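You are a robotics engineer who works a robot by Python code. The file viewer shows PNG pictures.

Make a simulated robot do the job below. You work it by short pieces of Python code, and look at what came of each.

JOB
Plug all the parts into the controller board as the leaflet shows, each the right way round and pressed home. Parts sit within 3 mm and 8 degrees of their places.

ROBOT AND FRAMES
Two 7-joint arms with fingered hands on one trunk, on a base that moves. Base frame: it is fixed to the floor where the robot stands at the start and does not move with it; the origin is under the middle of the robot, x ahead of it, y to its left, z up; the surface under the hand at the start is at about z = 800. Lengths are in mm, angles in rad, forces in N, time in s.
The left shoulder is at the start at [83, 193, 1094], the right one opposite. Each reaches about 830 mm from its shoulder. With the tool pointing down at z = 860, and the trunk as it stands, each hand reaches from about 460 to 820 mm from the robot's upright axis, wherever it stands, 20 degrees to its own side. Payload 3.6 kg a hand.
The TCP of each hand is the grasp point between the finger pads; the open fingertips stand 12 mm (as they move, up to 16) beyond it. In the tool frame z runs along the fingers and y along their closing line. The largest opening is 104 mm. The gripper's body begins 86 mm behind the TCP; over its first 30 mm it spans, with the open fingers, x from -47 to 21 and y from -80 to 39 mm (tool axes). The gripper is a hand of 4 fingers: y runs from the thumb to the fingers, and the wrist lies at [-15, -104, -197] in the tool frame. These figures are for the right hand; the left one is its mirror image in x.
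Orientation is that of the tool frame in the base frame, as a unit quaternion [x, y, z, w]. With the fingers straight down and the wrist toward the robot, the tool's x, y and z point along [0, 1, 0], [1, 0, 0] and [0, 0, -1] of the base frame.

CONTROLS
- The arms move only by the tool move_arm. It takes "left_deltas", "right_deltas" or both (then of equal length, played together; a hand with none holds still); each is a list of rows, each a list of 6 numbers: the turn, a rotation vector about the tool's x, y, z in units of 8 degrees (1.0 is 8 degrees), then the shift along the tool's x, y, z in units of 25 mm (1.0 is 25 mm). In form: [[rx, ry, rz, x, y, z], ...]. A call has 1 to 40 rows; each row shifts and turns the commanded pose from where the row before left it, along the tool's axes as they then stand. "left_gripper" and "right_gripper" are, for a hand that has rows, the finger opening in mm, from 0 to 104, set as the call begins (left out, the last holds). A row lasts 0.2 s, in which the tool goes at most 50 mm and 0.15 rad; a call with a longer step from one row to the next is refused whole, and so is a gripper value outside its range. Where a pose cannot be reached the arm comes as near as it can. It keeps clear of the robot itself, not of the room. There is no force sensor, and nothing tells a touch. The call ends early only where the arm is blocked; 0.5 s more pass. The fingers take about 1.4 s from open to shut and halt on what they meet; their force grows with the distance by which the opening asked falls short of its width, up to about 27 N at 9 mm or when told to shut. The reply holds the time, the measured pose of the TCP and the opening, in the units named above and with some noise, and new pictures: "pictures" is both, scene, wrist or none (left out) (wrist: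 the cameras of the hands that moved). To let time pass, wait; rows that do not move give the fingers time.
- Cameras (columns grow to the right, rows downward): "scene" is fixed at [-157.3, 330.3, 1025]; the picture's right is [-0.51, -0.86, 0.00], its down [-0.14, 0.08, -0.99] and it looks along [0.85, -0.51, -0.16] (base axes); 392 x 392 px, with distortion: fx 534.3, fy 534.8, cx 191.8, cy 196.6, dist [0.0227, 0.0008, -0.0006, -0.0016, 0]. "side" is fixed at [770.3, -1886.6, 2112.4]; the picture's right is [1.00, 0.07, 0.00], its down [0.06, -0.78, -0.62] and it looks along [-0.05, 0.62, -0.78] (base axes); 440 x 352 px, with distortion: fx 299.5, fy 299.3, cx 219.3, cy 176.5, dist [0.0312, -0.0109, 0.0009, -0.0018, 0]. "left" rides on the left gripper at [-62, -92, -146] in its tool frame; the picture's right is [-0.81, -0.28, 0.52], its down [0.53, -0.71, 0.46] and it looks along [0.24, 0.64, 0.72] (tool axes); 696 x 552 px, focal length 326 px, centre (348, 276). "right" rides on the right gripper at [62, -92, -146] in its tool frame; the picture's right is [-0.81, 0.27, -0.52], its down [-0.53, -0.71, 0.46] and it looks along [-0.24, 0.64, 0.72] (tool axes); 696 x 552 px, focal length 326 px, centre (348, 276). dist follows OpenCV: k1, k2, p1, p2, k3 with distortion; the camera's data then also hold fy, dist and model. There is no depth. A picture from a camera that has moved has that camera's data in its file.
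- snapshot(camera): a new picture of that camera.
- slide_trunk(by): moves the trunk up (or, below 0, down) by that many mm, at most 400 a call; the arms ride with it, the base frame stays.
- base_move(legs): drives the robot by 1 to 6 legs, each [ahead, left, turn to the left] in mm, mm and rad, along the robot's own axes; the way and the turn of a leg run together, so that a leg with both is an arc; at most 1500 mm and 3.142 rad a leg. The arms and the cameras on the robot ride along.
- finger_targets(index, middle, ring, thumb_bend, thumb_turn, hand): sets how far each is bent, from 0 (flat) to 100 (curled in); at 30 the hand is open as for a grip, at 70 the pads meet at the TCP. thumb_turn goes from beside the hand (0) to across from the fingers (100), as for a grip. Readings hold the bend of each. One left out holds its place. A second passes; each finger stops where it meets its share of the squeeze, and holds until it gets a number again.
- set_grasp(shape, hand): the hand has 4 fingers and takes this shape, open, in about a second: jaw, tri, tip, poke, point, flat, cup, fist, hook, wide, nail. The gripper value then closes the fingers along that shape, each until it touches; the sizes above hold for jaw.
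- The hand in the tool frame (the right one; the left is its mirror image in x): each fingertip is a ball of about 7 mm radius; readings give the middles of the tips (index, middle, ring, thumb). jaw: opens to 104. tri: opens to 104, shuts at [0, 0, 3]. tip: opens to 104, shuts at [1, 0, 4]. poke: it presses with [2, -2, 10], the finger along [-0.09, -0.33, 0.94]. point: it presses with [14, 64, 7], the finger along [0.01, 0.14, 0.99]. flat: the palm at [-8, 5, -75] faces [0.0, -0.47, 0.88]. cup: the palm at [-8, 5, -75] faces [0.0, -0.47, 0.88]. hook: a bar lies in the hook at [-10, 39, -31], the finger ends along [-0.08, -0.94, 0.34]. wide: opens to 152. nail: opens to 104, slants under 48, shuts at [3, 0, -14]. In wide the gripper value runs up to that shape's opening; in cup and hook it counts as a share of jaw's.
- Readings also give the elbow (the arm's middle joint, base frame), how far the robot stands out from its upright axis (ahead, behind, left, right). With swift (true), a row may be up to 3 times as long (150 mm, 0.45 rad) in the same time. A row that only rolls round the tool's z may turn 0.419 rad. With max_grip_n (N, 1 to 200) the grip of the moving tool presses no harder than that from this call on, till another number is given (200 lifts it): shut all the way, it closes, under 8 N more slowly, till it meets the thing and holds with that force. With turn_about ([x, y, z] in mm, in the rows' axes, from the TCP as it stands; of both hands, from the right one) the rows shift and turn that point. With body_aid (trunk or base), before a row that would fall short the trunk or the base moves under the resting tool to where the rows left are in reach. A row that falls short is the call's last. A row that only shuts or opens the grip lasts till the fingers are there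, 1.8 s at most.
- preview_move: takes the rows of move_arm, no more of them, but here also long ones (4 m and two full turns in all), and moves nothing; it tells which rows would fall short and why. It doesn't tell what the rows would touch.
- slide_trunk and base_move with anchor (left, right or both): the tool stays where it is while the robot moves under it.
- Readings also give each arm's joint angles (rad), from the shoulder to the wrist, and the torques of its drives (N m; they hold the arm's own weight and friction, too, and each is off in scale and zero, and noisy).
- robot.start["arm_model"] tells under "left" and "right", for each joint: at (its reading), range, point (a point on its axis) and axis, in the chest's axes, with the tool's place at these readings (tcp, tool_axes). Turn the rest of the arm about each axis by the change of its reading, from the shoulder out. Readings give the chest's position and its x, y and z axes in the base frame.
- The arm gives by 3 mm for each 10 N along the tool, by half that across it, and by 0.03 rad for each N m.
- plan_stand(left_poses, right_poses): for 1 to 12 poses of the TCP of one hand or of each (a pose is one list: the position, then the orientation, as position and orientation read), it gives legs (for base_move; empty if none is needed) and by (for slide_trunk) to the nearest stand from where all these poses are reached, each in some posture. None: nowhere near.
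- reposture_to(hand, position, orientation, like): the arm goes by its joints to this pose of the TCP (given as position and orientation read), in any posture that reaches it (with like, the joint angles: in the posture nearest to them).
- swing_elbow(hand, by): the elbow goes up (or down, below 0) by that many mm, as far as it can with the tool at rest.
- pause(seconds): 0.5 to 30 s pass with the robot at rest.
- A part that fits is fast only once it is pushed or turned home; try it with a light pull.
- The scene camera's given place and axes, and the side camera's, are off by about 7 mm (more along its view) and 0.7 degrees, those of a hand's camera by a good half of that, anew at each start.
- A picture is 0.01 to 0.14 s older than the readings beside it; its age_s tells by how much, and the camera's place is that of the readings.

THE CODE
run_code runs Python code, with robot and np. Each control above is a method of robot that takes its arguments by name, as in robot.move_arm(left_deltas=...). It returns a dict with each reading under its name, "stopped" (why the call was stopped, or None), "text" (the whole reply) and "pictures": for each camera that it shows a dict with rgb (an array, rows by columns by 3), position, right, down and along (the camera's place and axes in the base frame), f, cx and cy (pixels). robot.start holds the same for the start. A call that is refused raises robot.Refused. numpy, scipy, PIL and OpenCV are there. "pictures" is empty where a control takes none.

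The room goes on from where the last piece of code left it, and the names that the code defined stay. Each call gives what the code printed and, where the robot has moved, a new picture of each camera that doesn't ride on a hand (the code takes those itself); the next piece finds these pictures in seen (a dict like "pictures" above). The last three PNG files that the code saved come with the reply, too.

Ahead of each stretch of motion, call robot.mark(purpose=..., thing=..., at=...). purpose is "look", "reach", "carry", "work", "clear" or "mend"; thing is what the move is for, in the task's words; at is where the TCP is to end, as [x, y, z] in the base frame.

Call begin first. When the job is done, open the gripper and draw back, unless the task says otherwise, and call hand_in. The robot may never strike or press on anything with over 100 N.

Request:
begin()

```text
The code runs in /workdir/runs/start0.
time_s: 0.0
left_position: [580.8, 86.9, 1055.9]
left_orientation: [0.707, 0.707, 0.0, 0.0]
left_gripper_width: 103.7
left_shape: jaw
left_bend: [30.0, 30.0, 30.0, 30.0, 97.0]
left_fingertips: [[-5.6, 57.9, 3.3], [11.1, 59.1, 5.0], [28.1, 60.0, 0.2], [0.5, -58.3, 2.5]]
left_joint angles: [1.929, 0.354, -0.71, 1.724, 0.759, -2.011, 0.812]
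left_joint torques: [18.25, -1.29, 5.56, 1.85, -0.75, 0.51, 0.27]
left_elbow: [381.6, 280.6, 1051.2]
right_position: [424.7, -397.1, 1053.5]
right_orientation: [0.707, 0.707, 0.0, -0.001]
right_gripper_width: 103.8
right_shape: jaw
right_bend: [30.0, 30.0, 30.0, 30.0, 97.0]
right_fingertips: [[6.1, 57.8, 3.1], [-11.6, 59.5, 3.7], [-28.3, 59.5, 0.7], [-0.7, -58.4, 1.9]]
right_joint angles: [1.075, 2.089, -0.3, 2.059, 1.88, -0.956, 0.349]
right_joint torques: [4.27, 11.25, 6.21, -2.98, -0.08, 0.75, 0.07]
right_elbow: [37.2, -469.6, 1235.7]
trunk travel left (down, up): [-325.0, 211.0]
robot x, y, heading: [0.5, -0.9, 0.002]
stands out: [658.0, 279.0, 357.0, 541.0]
chest position: [65.7, -0.8, 1105.3]
chest axes: [[0.8388, 0.0, -0.5444], [0.0, 1.0, 0.0], [0.5444, 0.0, 0.8388]]
at 0 s; pictures: scene, side
```

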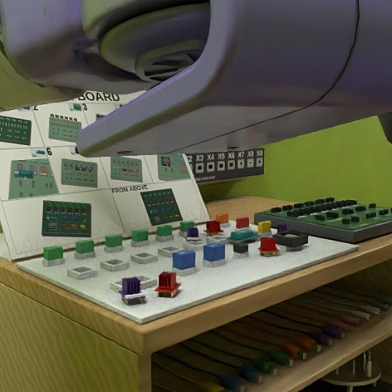

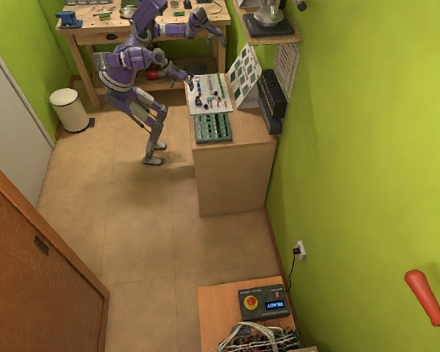

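```python
import numpy as np, cv2
from PIL import Image
print(robot.start.keys())
print(robot.start['arm_model'])
P={}
for c in ['left','right','scene','side']:
    r=robot.snapshot(camera=c)
    p=r['pictures'][c]
    P[c]=p
    print(c,{k:v for k,v in p.items() if k!='rgb'})
Image.fromarray(P['left']['rgb']).resize((1392,1104),Image.LANCZOS).save('l.png')
Image.fromarray(P['right']['rgb']).resize((1392,1104),Image.LANCZOS).save('r.png')
Image.fromarray(P['scene']['rgb']).resize((1176,1176),Image.LANCZOS).save('s.png')
print(r['text'])
```

```text
dict_keys(['stopped', 'text', 'time_s', 'left_position', 'left_orientation', 'left_gripper_width', 'left_shape', 'left_bend', 'left_fingertips', 'left_joint angles', 'left_joint torques', 'left_elbow', 'right_position', 'right_orientation', 'right_gripper_width', 'right_shape', 'right_bend', 'right_fingertips', 'right_joint angles', 'right_joint torques', 'right_elbow', 'trunk travel left (down, up)', 'robot x, y, heading', 'stands out', 'chest position', 'chest axes', 'pictures', 'arm_model'])
{'left': {'at': [1.92807, 0.35448, -0.71017, 1.72369, 0.75992, -2.0101, 0.81245], 'range': [[-1.15192, 2.96706], [-0.40143, 2.56563], [-2.56563, 2.56563], [0.03491, 2.51327], [-2.86234, 2.86234], [-2.00713, 2.00713], [-3.00197, 3.00197]], 'point': [[20.0, 124.6, 0.0], [20.0, 192.6, 0.0], [102.2, 225.1, 30.7], [292.6, 283.1, 125.4], [300.5, 229.8, 205.6], [264.0, 101.1, 348.7], [315.6, 101.1, 329.9]], 'axis': [[0.0, -1.0, 0.0], [-0.3498, 0.0, 0.9368], [-0.8786, -0.3471, -0.328], [0.4746, -0.7111, -0.5187], [0.1864, 0.6571, -0.7304], [-0.2484, -0.6877, -0.6821], [-0.9396, -0.0001, 0.3423]], 'slides': [False, False, False, False, False, False, False], 'tcp': [458.9, 86.2, 240.1], 'tool_axes': [[-0.0001, 1.0, 0.0001], [0.8388, 0.0001, 0.5444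], [0.5444, 0.0001, -0.8388]]}, 'right': {'at': [1.07495, 2.08829, -0.29967, 2.05896, 1.8792, -0.95609, 0.34854], 'range': [[-1.15192, 2.96706], [-0.40143, 2.56563], [-2.56563, 2.56563], [0.03491, 2.51327], [-2.86234, 2.86234], [-2.00713, 2.00713], [-3.00197, 3.00197]], 'point': [[20.0, -124.6, 0.0], [20.0, -192.6, 0.0], [-20.7, -274.0, 22.0], [-95.9, -468.0, 94.4], [-23.7, -466.7, 158.6], [133.9, -412.1, 261.2], [185.6, -412.1, 242.4]], 'axis': [[0.0, -1.0, 0.0], [-0.4758, 0.0, -0.8796], [-0.4352, -0.869, 0.2354], [-0.5899, 0.4727, 0.6546], [0.8048, 0.2786, 0.524], [0.1168, -0.9401, 0.3204], [0.9396, 0.0001, -0.3424]], 'slides': [False, False, False, False, False, False, False], 'tcp': [328.9, -397.1, 152.6], 'tool_axes': [[0.0001, 1.0, 0.0006], [0.8389, -0.0004, 0.5443], [0.5443, 0.0004, -0.8389]]}}
left {'position': array([ 490.3,   24.3, 1203.4]), 'right': array([-0.2747, -0.8104, -0.5174]), 'down': array([-0.7143,  0.5322, -0.4545]), 'along': array([ 0.6437,  0.2447, -0.7251]), 'f': 325.6, 'cx': 348.0, 'cy': 276.0, 'age_s': 0.018}
right {'position': array([ 332.4, -335.1, 1199.2]), 'right': array([ 0.275 , -0.811 ,  0.5163]), 'down': array([-0.7147, -0.5316, -0.4544]), 'along': array([ 0.643 , -0.2441, -0.7259]), 'f': 325.6, 'cx': 348.0, 'cy': 276.0, 'age_s': 0.026}
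scene {'position': array([-157.3,  330.3, 1025. ]), 'right': array([-0.5126, -0.8586,  0.    ]), 'down': array([-0.1413,  0.0844, -0.9864]), 'along': array([ 0.8469, -0.5057, -0.1646]), 'f': 534.3, 'cx': 191.8, 'cy': 196.6, 'fy': 534.8, 'dist': array([ 0.0227,  0.0008, -0.0006, -0.0016,  0.    ]), 'model': 'radial', 'age_s': 0.058}
side {'position': array([  770.3, -1886.6,  2112.4]), 'right': array([0.9972, 0.0743, 0.    ]), 'down': array([ 0.0583, -0.7823, -0.6201]), 'along': array([-0.0461,  0.6184, -0.7845]), 'f': 299.5, 'cx': 219.3, 'cy': 176.5, 'fy': 299.3, 'dist': array([ 0.0312, -0.0109,  0.0009, -0.0018,  0.    ]), 'model': 'radial', 'age_s': 0.08}
taken
at 0 s; pictures: l.png, r.png, s.png
```

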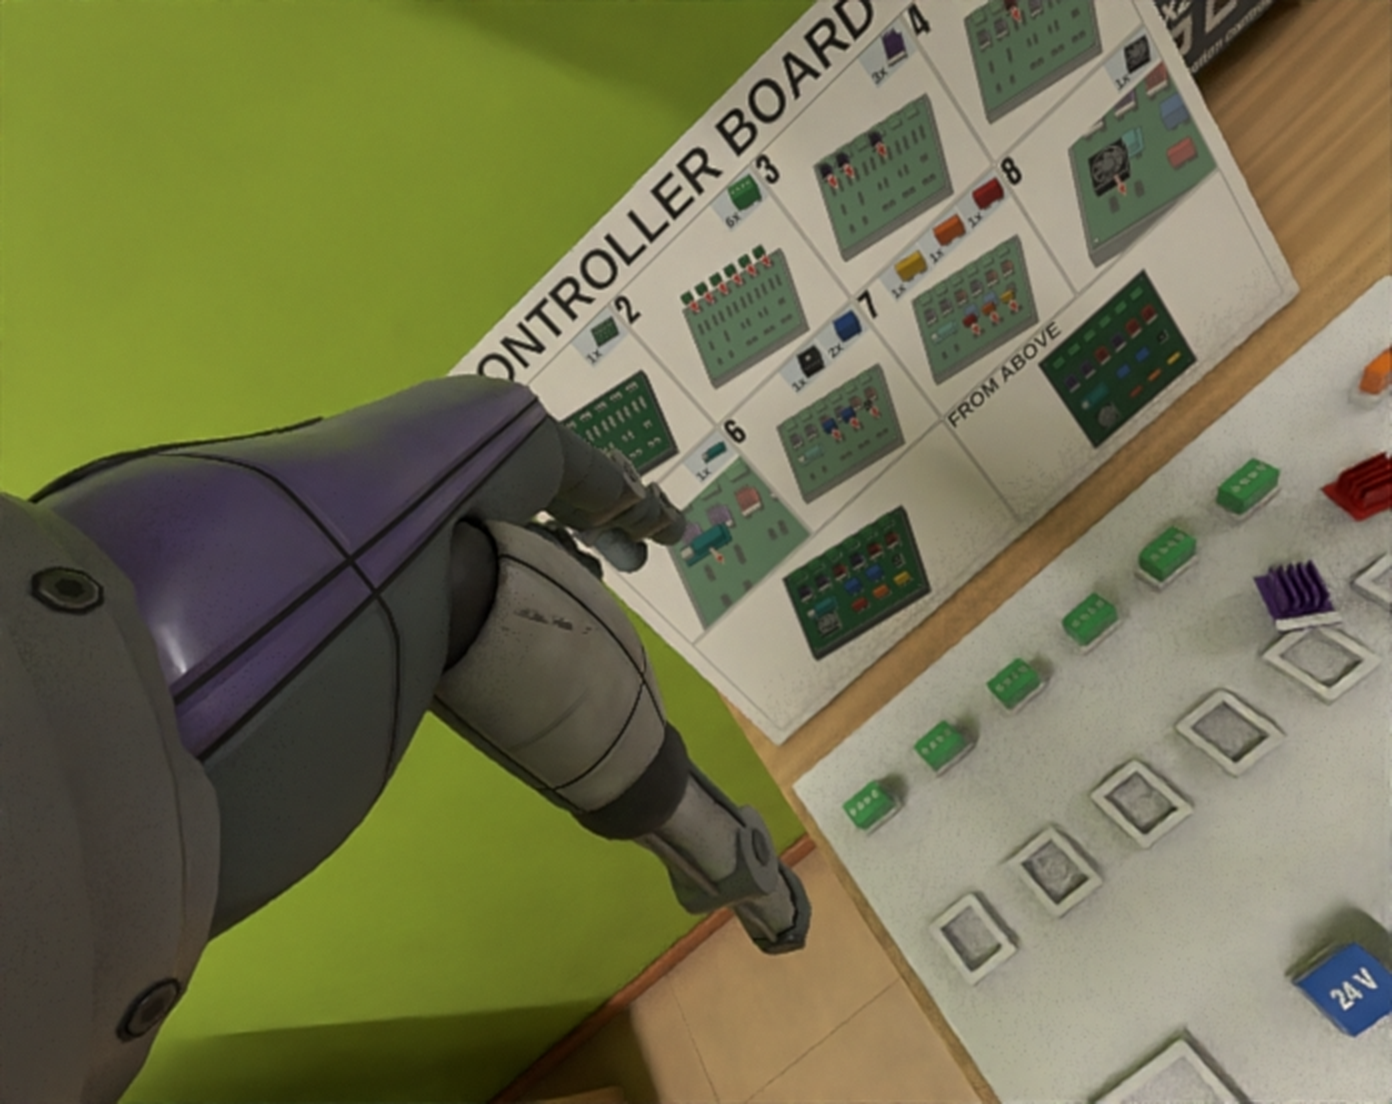

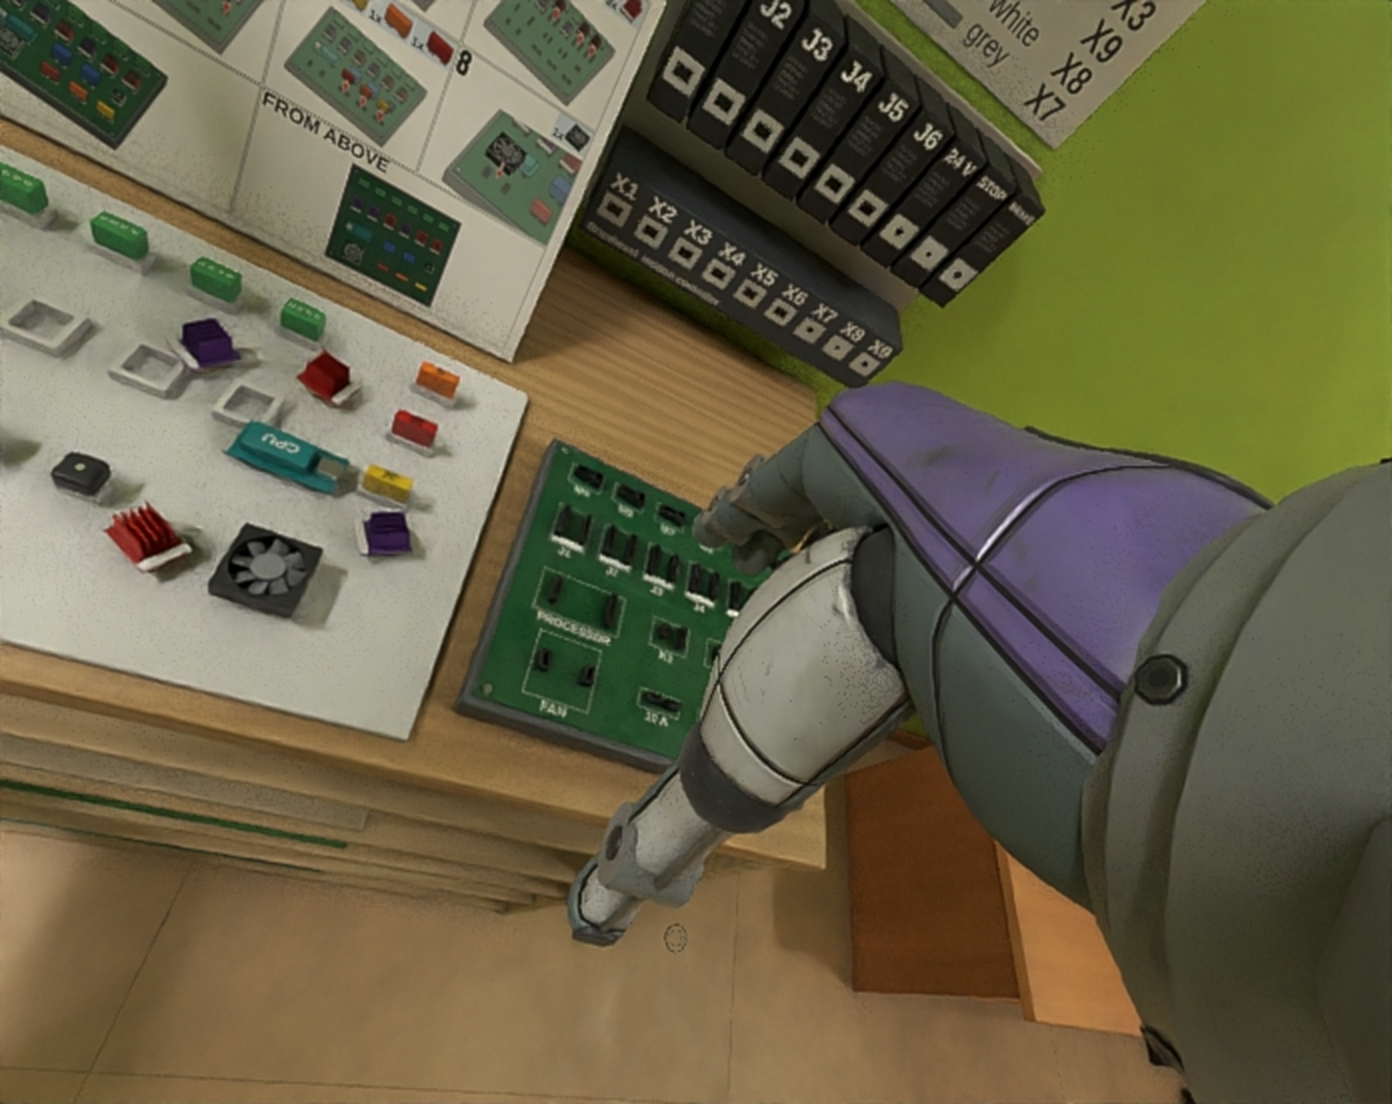

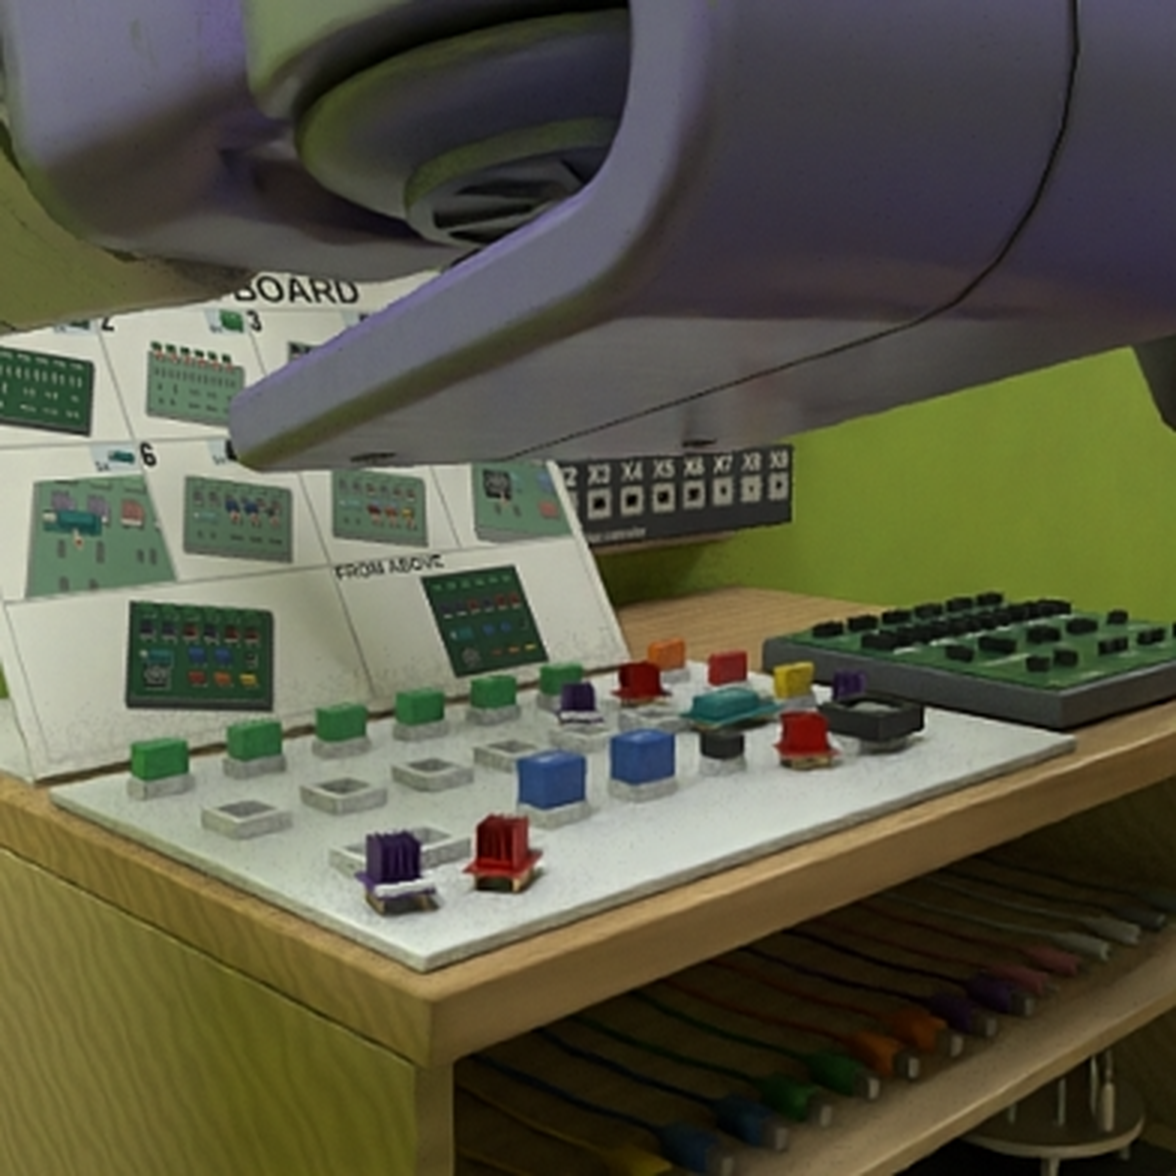

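```python
from scipy.spatial.transform import Rotation as Rot
import pickle, os
def cam_R(p): return np.array([p['right'],p['down'],p['along']],float)
def proj(p,X):
    X=np.asarray(X,float); Y=(X-p['position'])@cam_R(p).T
    x=Y[...,0]/Y[...,2]; y=Y[...,1]/Y[...,2]
    if 'dist' in p:
        k1,k2,p1,p2,k3=p['dist']; r2=x*x+y*y; rad=1+k1*r2+k2*r2**2+k3*r2**3
        x,y=x*rad+2*p1*x*y+p2*(r2+2*x*x), y*rad+p1*(r2+2*y*y)+2*p2*x*y
    return np.stack([p['f']*x+p['cx'],p.get('fy',p['f'])*y+p['cy']],-1)
def ray(p,u,v):
    x=(u-p['cx'])/p['f']; y=(v-p['cy'])/p.get('fy',p['f'])
    if 'dist' in p:
        K=np.array([[p['f'],0,p['cx']],[0,p.get('fy',p['f']),p['cy']],[0,0,1]])
        x,y=cv2.undistortPoints(np.array([[[u,v]]],float),K,np.array(p['dist'],float))[0,0]
    d=np.array([x,y,1.])@cam_R(p); return d/np.linalg.norm(d)
def bp(p,u,v,z):
    d=ray(p,u,v); return p['position']+d*(z-p['position'][2])/d[2]
def tri(obs):
    A=np.zeros((3,3));b=np.zeros(3)
    for p,u,v in obs:
        d=ray(p,u,v);M=np.eye(3)-np.outer(d,d);A+=M;b+=M@p['position']
    X=np.linalg.solve(A,b)
    return X,[np.round(proj(p,X)-[u,v],1) for p,u,v in obs]
def avg(c,n=8):
    ims=[];
    for i in range(n):
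        p=robot.snapshot(camera=c)['pictures'][c]; ims.append(p['rgb'].astype(float))
    p=dict(p); p['rgb']=np.clip(np.mean(ims,0)+.5,0,255).astype(np.uint8); return p
def planeview(p,O,ex,ey,w,h,s):
    # O: top-left 3D, ex: right dir, ey: down dir; s px per mm
    uu,vv=np.meshgrid((np.arange(int(w*s))+.5)/s,(np.arange(int(h*s))+.5)/s)
    X=np.asarray(O,float)+uu[...,None]*np.asarray(ex,float)+vv[...,None]*np.asarray(ey,float)
    q=proj(p,X).astype(np.float32)
    im=cv2.remap(p['rgb'],q[...,0],q[...,1],cv2.INTER_CUBIC)
    im[((X-p['position'])@np.asarray(p['along']))<=1]=0
    return im
def ortho(p,x0,x1,y0,y1,z,s=3,grid=20):
    im=planeview(p,[x1,y1,z],[0,-1,0],[-1,0,0],y1-y0,x1-x0,s).copy()
    if grid:
        for x in range(int(np.ceil(x0/grid)*grid),int(x1)+1,grid):
            v=int((x1-x)*s); cv2.line(im,(0,v),(10,v),(255,255,0),1); cv2.putText(im,str(x),(12,v+4),0,0.4,(255,255,0),1)
        for y in range(int(np.ceil(y0/grid)*grid),int(y1)+1,grid):
            u=int((y1-y)*s); cv2.line(im,(u,0),(u,10),(255,255,0),1); cv2.putText(im,str(y),(u-14,22),0,0.4,(255,255,0),1)
        for x in range(int(np.ceil(x0/grid)*grid),int(x1)+1,grid):
            for y in range(int(np.ceil(y0/grid)*grid),int(y1)+1,grid):
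                cv2.circle(im,(int((y1-y)*s),int((x1-x)*s)),1,(255,0,255),-1)
    return im
def save(im,n): Image.fromarray(im).save(n)
def crop(p,u0,v0,u1,v1,s=4,grid=20):
    rgb=p['rgb'] if isinstance(p,dict) else p
    M=np.array([[s,0,-s*u0],[0,s,-s*v0]],float)
    im=cv2.warpAffine(rgb,M,(int((u1-u0)*s),int((v1-v0)*s)),flags=cv2.INTER_CUBIC)
    if grid:
        for u in range(int(np.ceil(u0/grid)*grid),int(u1),grid):
            cv2.line(im,(int((u-u0)*s),0),(int((u-u0)*s),8),(255,255,0),1); cv2.putText(im,str(u),(int((u-u0)*s)-12,20),0,0.4,(255,255,0),1)
        for v in range(int(np.ceil(v0/grid)*grid),int(v1),grid):
            cv2.line(im,(0,int((v-v0)*s)),(8,int((v-v0)*s)),(255,255,0),1); cv2.putText(im,str(v),(10,int((v-v0)*s)+4),0,0.4,(255,255,0),1)
    return im
L0=avg('left');R0=avg('right');S0=avg('scene')
print(robot.snapshot(camera='left')['text'])
# tray corners
print(tri([(R0,527/2,396/2),(S0,745/3,665/3)]))
print(tri([(R0,408/2,738/2),(S0,1075/3,738/3)]))
print(tri([(L0,793/2,783/2),(S0,50/3,793/3)]))
print('leaflet', tri([(L0,1298/2,291/2),(R0,512/2,361/2),(S0,628/3,665/3)]))
print('leaflet', tri([(L0,779/2,742/2),(S0,38/3,785/3)]))
print('green6', tri([(L0,1250/2,475/2),(R0,120/2,222/2),(S0,420/3,692/3)]))
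print('green5', tri([(L0,1250/2,475/2),(R0,305/2,308/2),(S0,562/3,666/3)]))
save(ortho(L0,380,800,-250,200,805),'l.png')
save(ortho(R0,380,800,-560,0,805,2.5),'r.png')
```

```text
taken
(array([ 697.09079282, -297.10440381,  809.46171295]), [array([ 0.1, 11.5]), array([-6.5, -5.7])])
(array([ 447.20102106, -350.92896495,  797.43375877]), [array([0.3, 3. ]), array([-2. , -0.6])])
(array([639.22011183, 157.98665483, 793.55054216]), [array([-0.5,  0. ]), array([0.5, 0.2])])
leaflet (array([ 759.55556542, -259.84496966,  792.74561782]), [array([-2. ,  3.3]), array([1.4, 0.7]), array([ 0.1, -1.2])])
leaflet (array([669.60921655, 157.42371342, 790.00482436]), [array([-0.2,  0. ]), array([0.3, 0.1])])
green6 (array([630.21706203, -77.05620214, 846.91660102]), [array([-47.5,  46.7]), array([25.9,  4. ]), array([ 19.9, -16.3])])
green5 (array([ 656.77970291, -145.95353125,  823.52086094]), [array([-1.2,  3.3]), array([2.3, 1. ]), array([-0.2, -1.2])])
at 0 s; pictures: l.png, r.png
```

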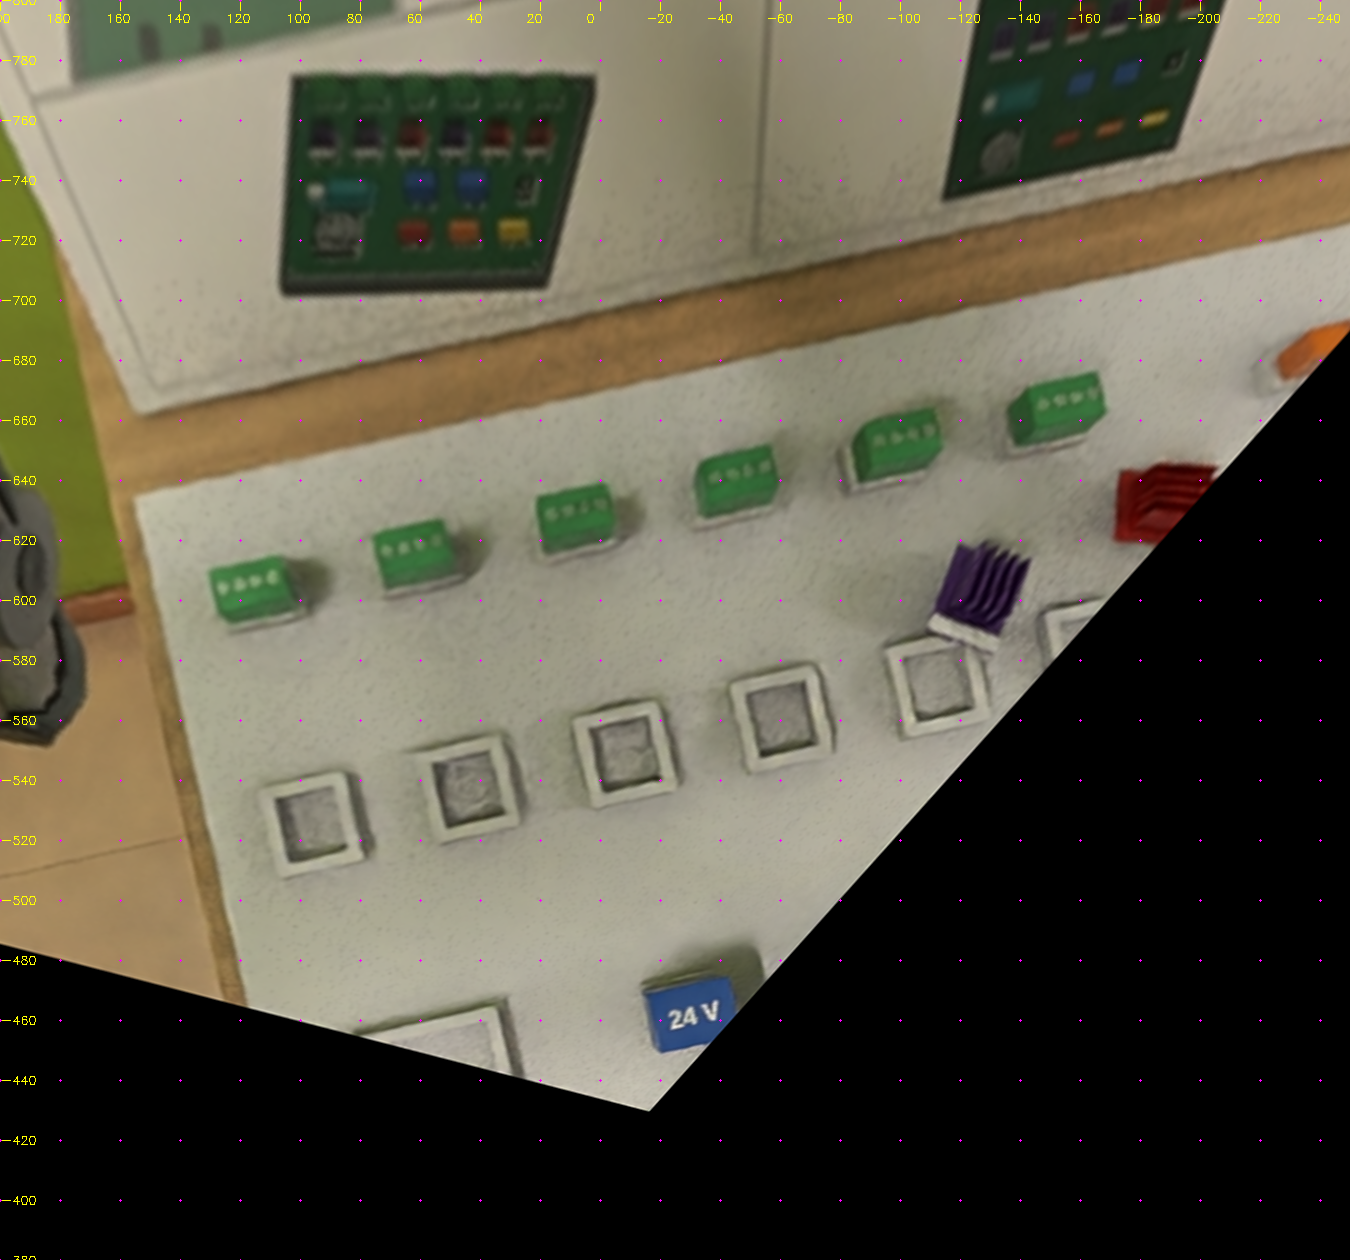

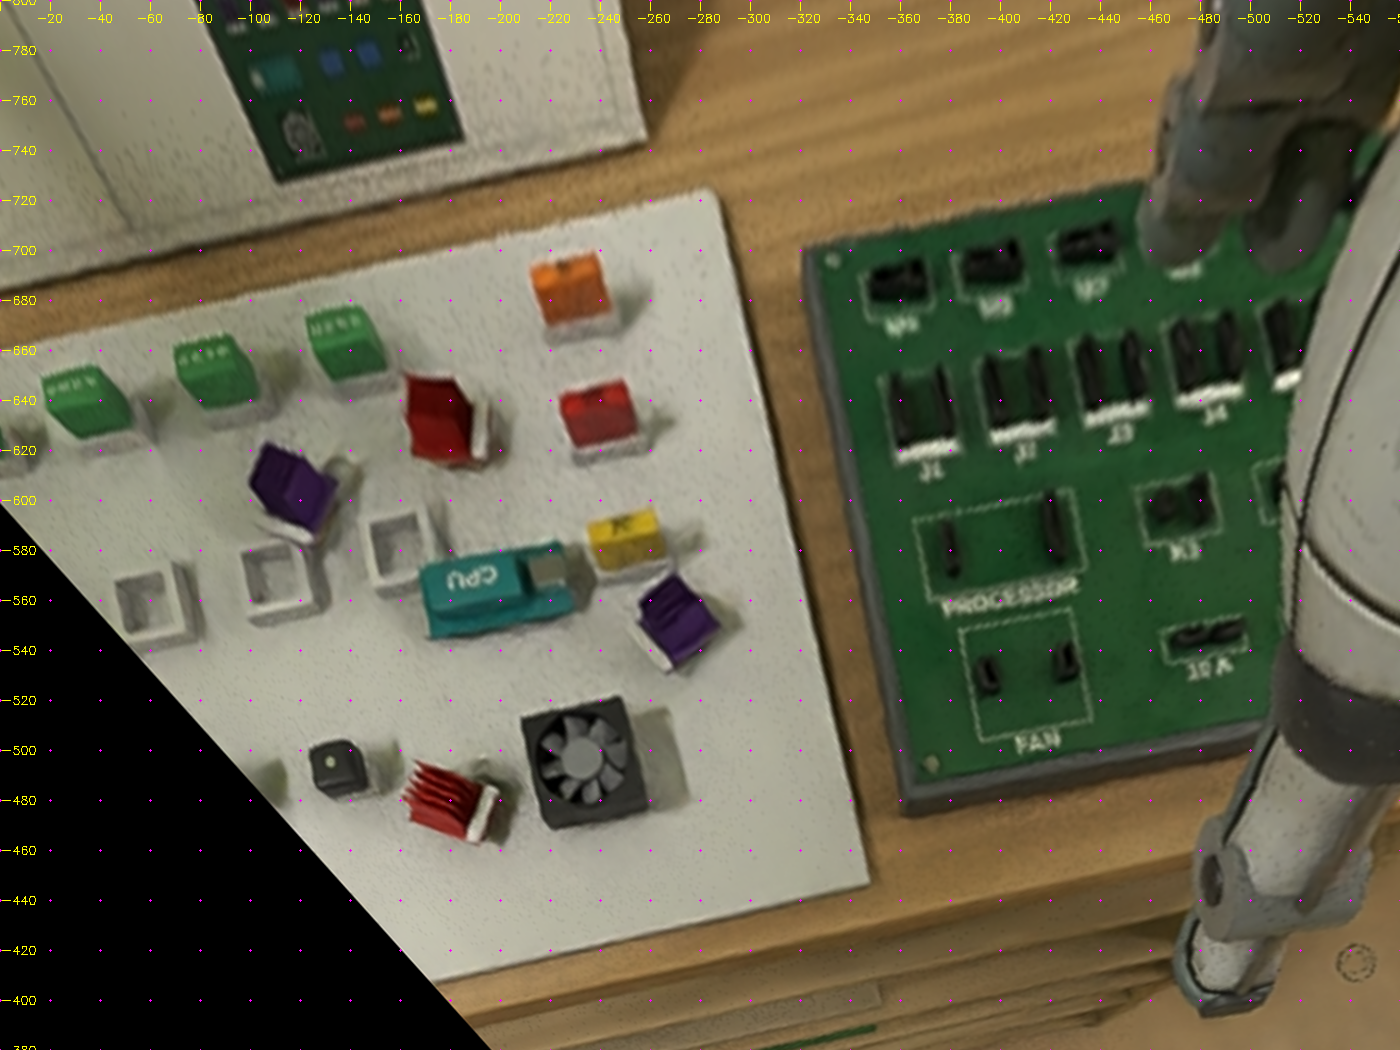

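```python
print('8', tri([(L0,1012/2,172/2),(R0,464/2,62/2)]))
print('fan icon', tri([(L0,1137/2,53/2),(R0,577/2,136/2)]))
print('F', tri([(L0,951/2,421/2),(R0,267/2,100/2),(S0,338/3,571/3)]))
A=np.array([669.6,157.4,791]);B=np.array([759.6,-259.8,792])
C=tri([(L0,1137/2,53/2),(R0,577/2,136/2)])[0]
ex=(B-A)/np.linalg.norm(B-A); up=C-A; up-=ex*(up@ex); up/=np.linalg.norm(up); print(ex,up)
LF=(A,ex,up)
O=A+up*330-ex*10
im=planeview(L0,O,ex,-up,450,340,3.2); save(im,'l.png')
im=planeview(R0,O,ex,-up,450,340,3.2); save(im,'r.png')
```

```text
8 (array([ 816.89010897, -137.54134849,  948.82153234]), [array([0.7, 3.3]), array([ 1.7, -1.9])])
fan icon (array([ 834.09683468, -219.77197376,  950.02262231]), [array([0.6, 4. ]), array([ 1.8, -2.1])])
F (array([755.81046466, -45.61327056, 872.46257487]), [array([0.6, 2.3]), array([ 1.5, -2.6]), array([0.5, 0.7])])
[ 0.21087241 -0.97751079  0.00234303] [0.4464753  0.09844713 0.8893638 ]
at 0 s; pictures: l.png, r.png
```

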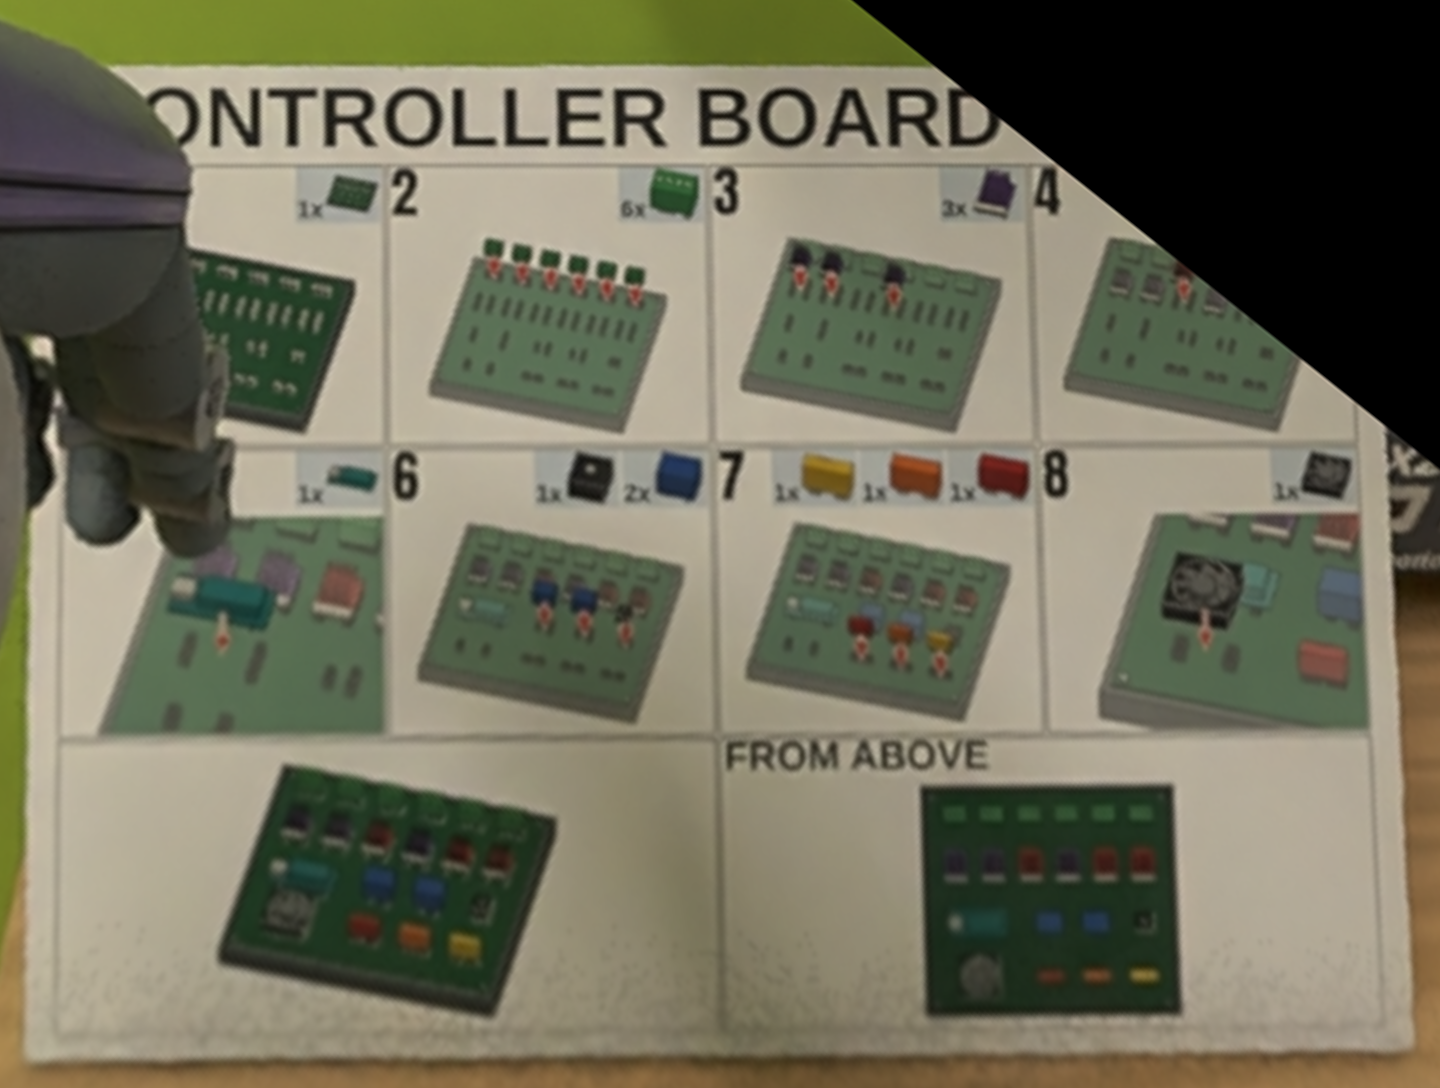

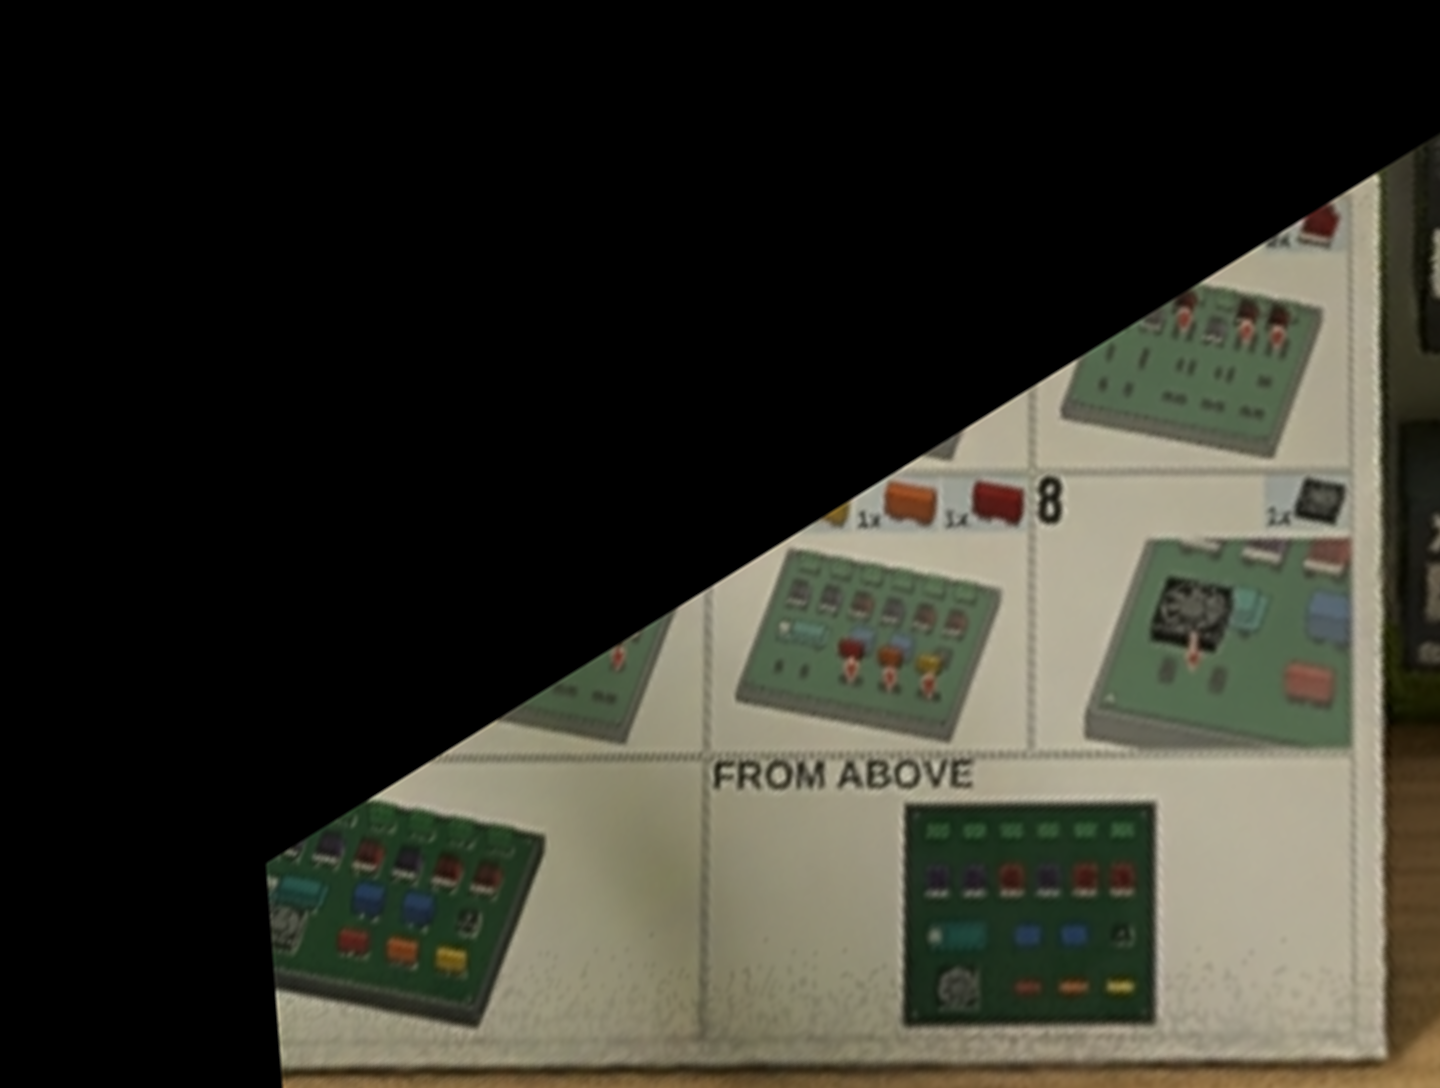

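```python
TH=np.radians(12.1)
EU=np.array([np.cos(TH),np.sin(TH),0]);EV=np.array([-np.sin(TH),np.cos(TH),0]);EZ=np.array([0,0,1.])
def W(u,v,z): return u*EU+v*EV+z*EZ
def T(X): X=np.asarray(X); return np.stack([X@EU,X@EV,X@EZ],-1)
def Rdown(yaw_deg,th=None):
    a=(TH if th is None else th)+np.radians(yaw_deg)
    y=np.array([np.cos(a),np.sin(a),0]);z=np.array([0,0,-1.]);x=np.cross(y,z)
    return np.stack([x,y,z],1)
def pose(u,v,z,yaw): return list(map(float,W(u,v,z)))+list(map(float,Rot.from_matrix(Rdown(yaw)).as_quat()))
for n,(a,b) in dict(pur=(400,905),red=(505,885),blue1=(552,815),blue2=(642,793),corner=(425,965),g1=(160,790),g6=(562,712),fan=(875,745)).items():
    print(n,T(bp(S0,a/3,b/3,797)).round(0))
def orthoT(p,u0,u1,v0,v1,z,s=3,grid=20):
    im=planeview(p,W(u1,v1,z),-EV,-EU,v1-v0,u1-u0,s).copy()
    if grid:
        xs=range(int(np.ceil(u0/grid)*grid),int(u1)+1,grid); ys=range(int(np.ceil(v0/grid)*grid),int(v1)+1,grid)
        for x in xs:
            v=int((u1-x)*s); cv2.line(im,(0,v),(10,v),(255,255,0),1); cv2.putText(im,str(x),(12,v+4),0,0.4,(255,255,0),1)
        for y in ys:
            u=int((v1-y)*s); cv2.line(im,(u,0),(u,10),(255,255,0),1); cv2.putText(im,str(y),(u-14,22),0,0.4,(255,255,0),1)
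        for x in xs:
            for y in ys: cv2.circle(im,(int((v1-y)*s),int((u1-x)*s)),1,(255,0,255),-1)
    return im
save(orthoT(R0,340,680,-700,-200,815,2.8),'r.png')
for i in range(4):
    p=robot.snapshot(camera='right')['pictures']['right']; print(p['position'],p['along'])
ps=[pose(611,-12,825,0),pose(611,-279,825,0),pose(595,-494,840,0),pose(595,-684,840,0),pose(611,-12,900,0),pose(595,-684,900,0)]
print(robot.plan_stand(right_poses=ps)['text'])
ps2=ps+[pose(404,-24,820,0),pose(433,-511,840,0),pose(433,-680,840,0),pose(433,-330,820,0)]
print(robot.plan_stand(right_poses=ps2)['text'])
print(robot.plan_stand(left_poses=[pose(611,-12,825,0),pose(595,-570,840,0)],right_poses=[pose(611,-170,825,0),pose(595,-684,840,0)])['text'])
save(crop(avg('side',4),100,0,320,220,5),'s.png')
```

```text
pur [407.  -7. 797.]
red [396. -52. 797.]
blue1 [ 453. -130.  797.]
blue2 [ 450. -186.  797.]
corner [353.  23. 797.]
g1 [616. -16. 797.]
g6 [ 599. -269.  797.]
fan [ 427. -344.  797.]
[ 332.4 -335.1 1199.2] [ 0.643  -0.2441 -0.7259]
[ 332.4 -335.1 1199.2] [ 0.643  -0.2441 -0.7259]
[ 332.4 -335.1 1199.2] [ 0.643  -0.2441 -0.7259]
[ 332.4 -335.1 1199.2] [ 0.643  -0.2441 -0.7259]
legs: [[75.0, -150.0, 0.0], [0.0, 0.0, 0.524]]
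by: 0.0
legs: [[75.0, -150.0, 0.0], [0.0, 0.0, 0.524]]
by: 100.0
legs: [[150.0, -375.0, 0.0], [0.0, 0.0, 0.262]]
by: 0.0
at 0 s; pictures: scene, side, r.png, s.png
```

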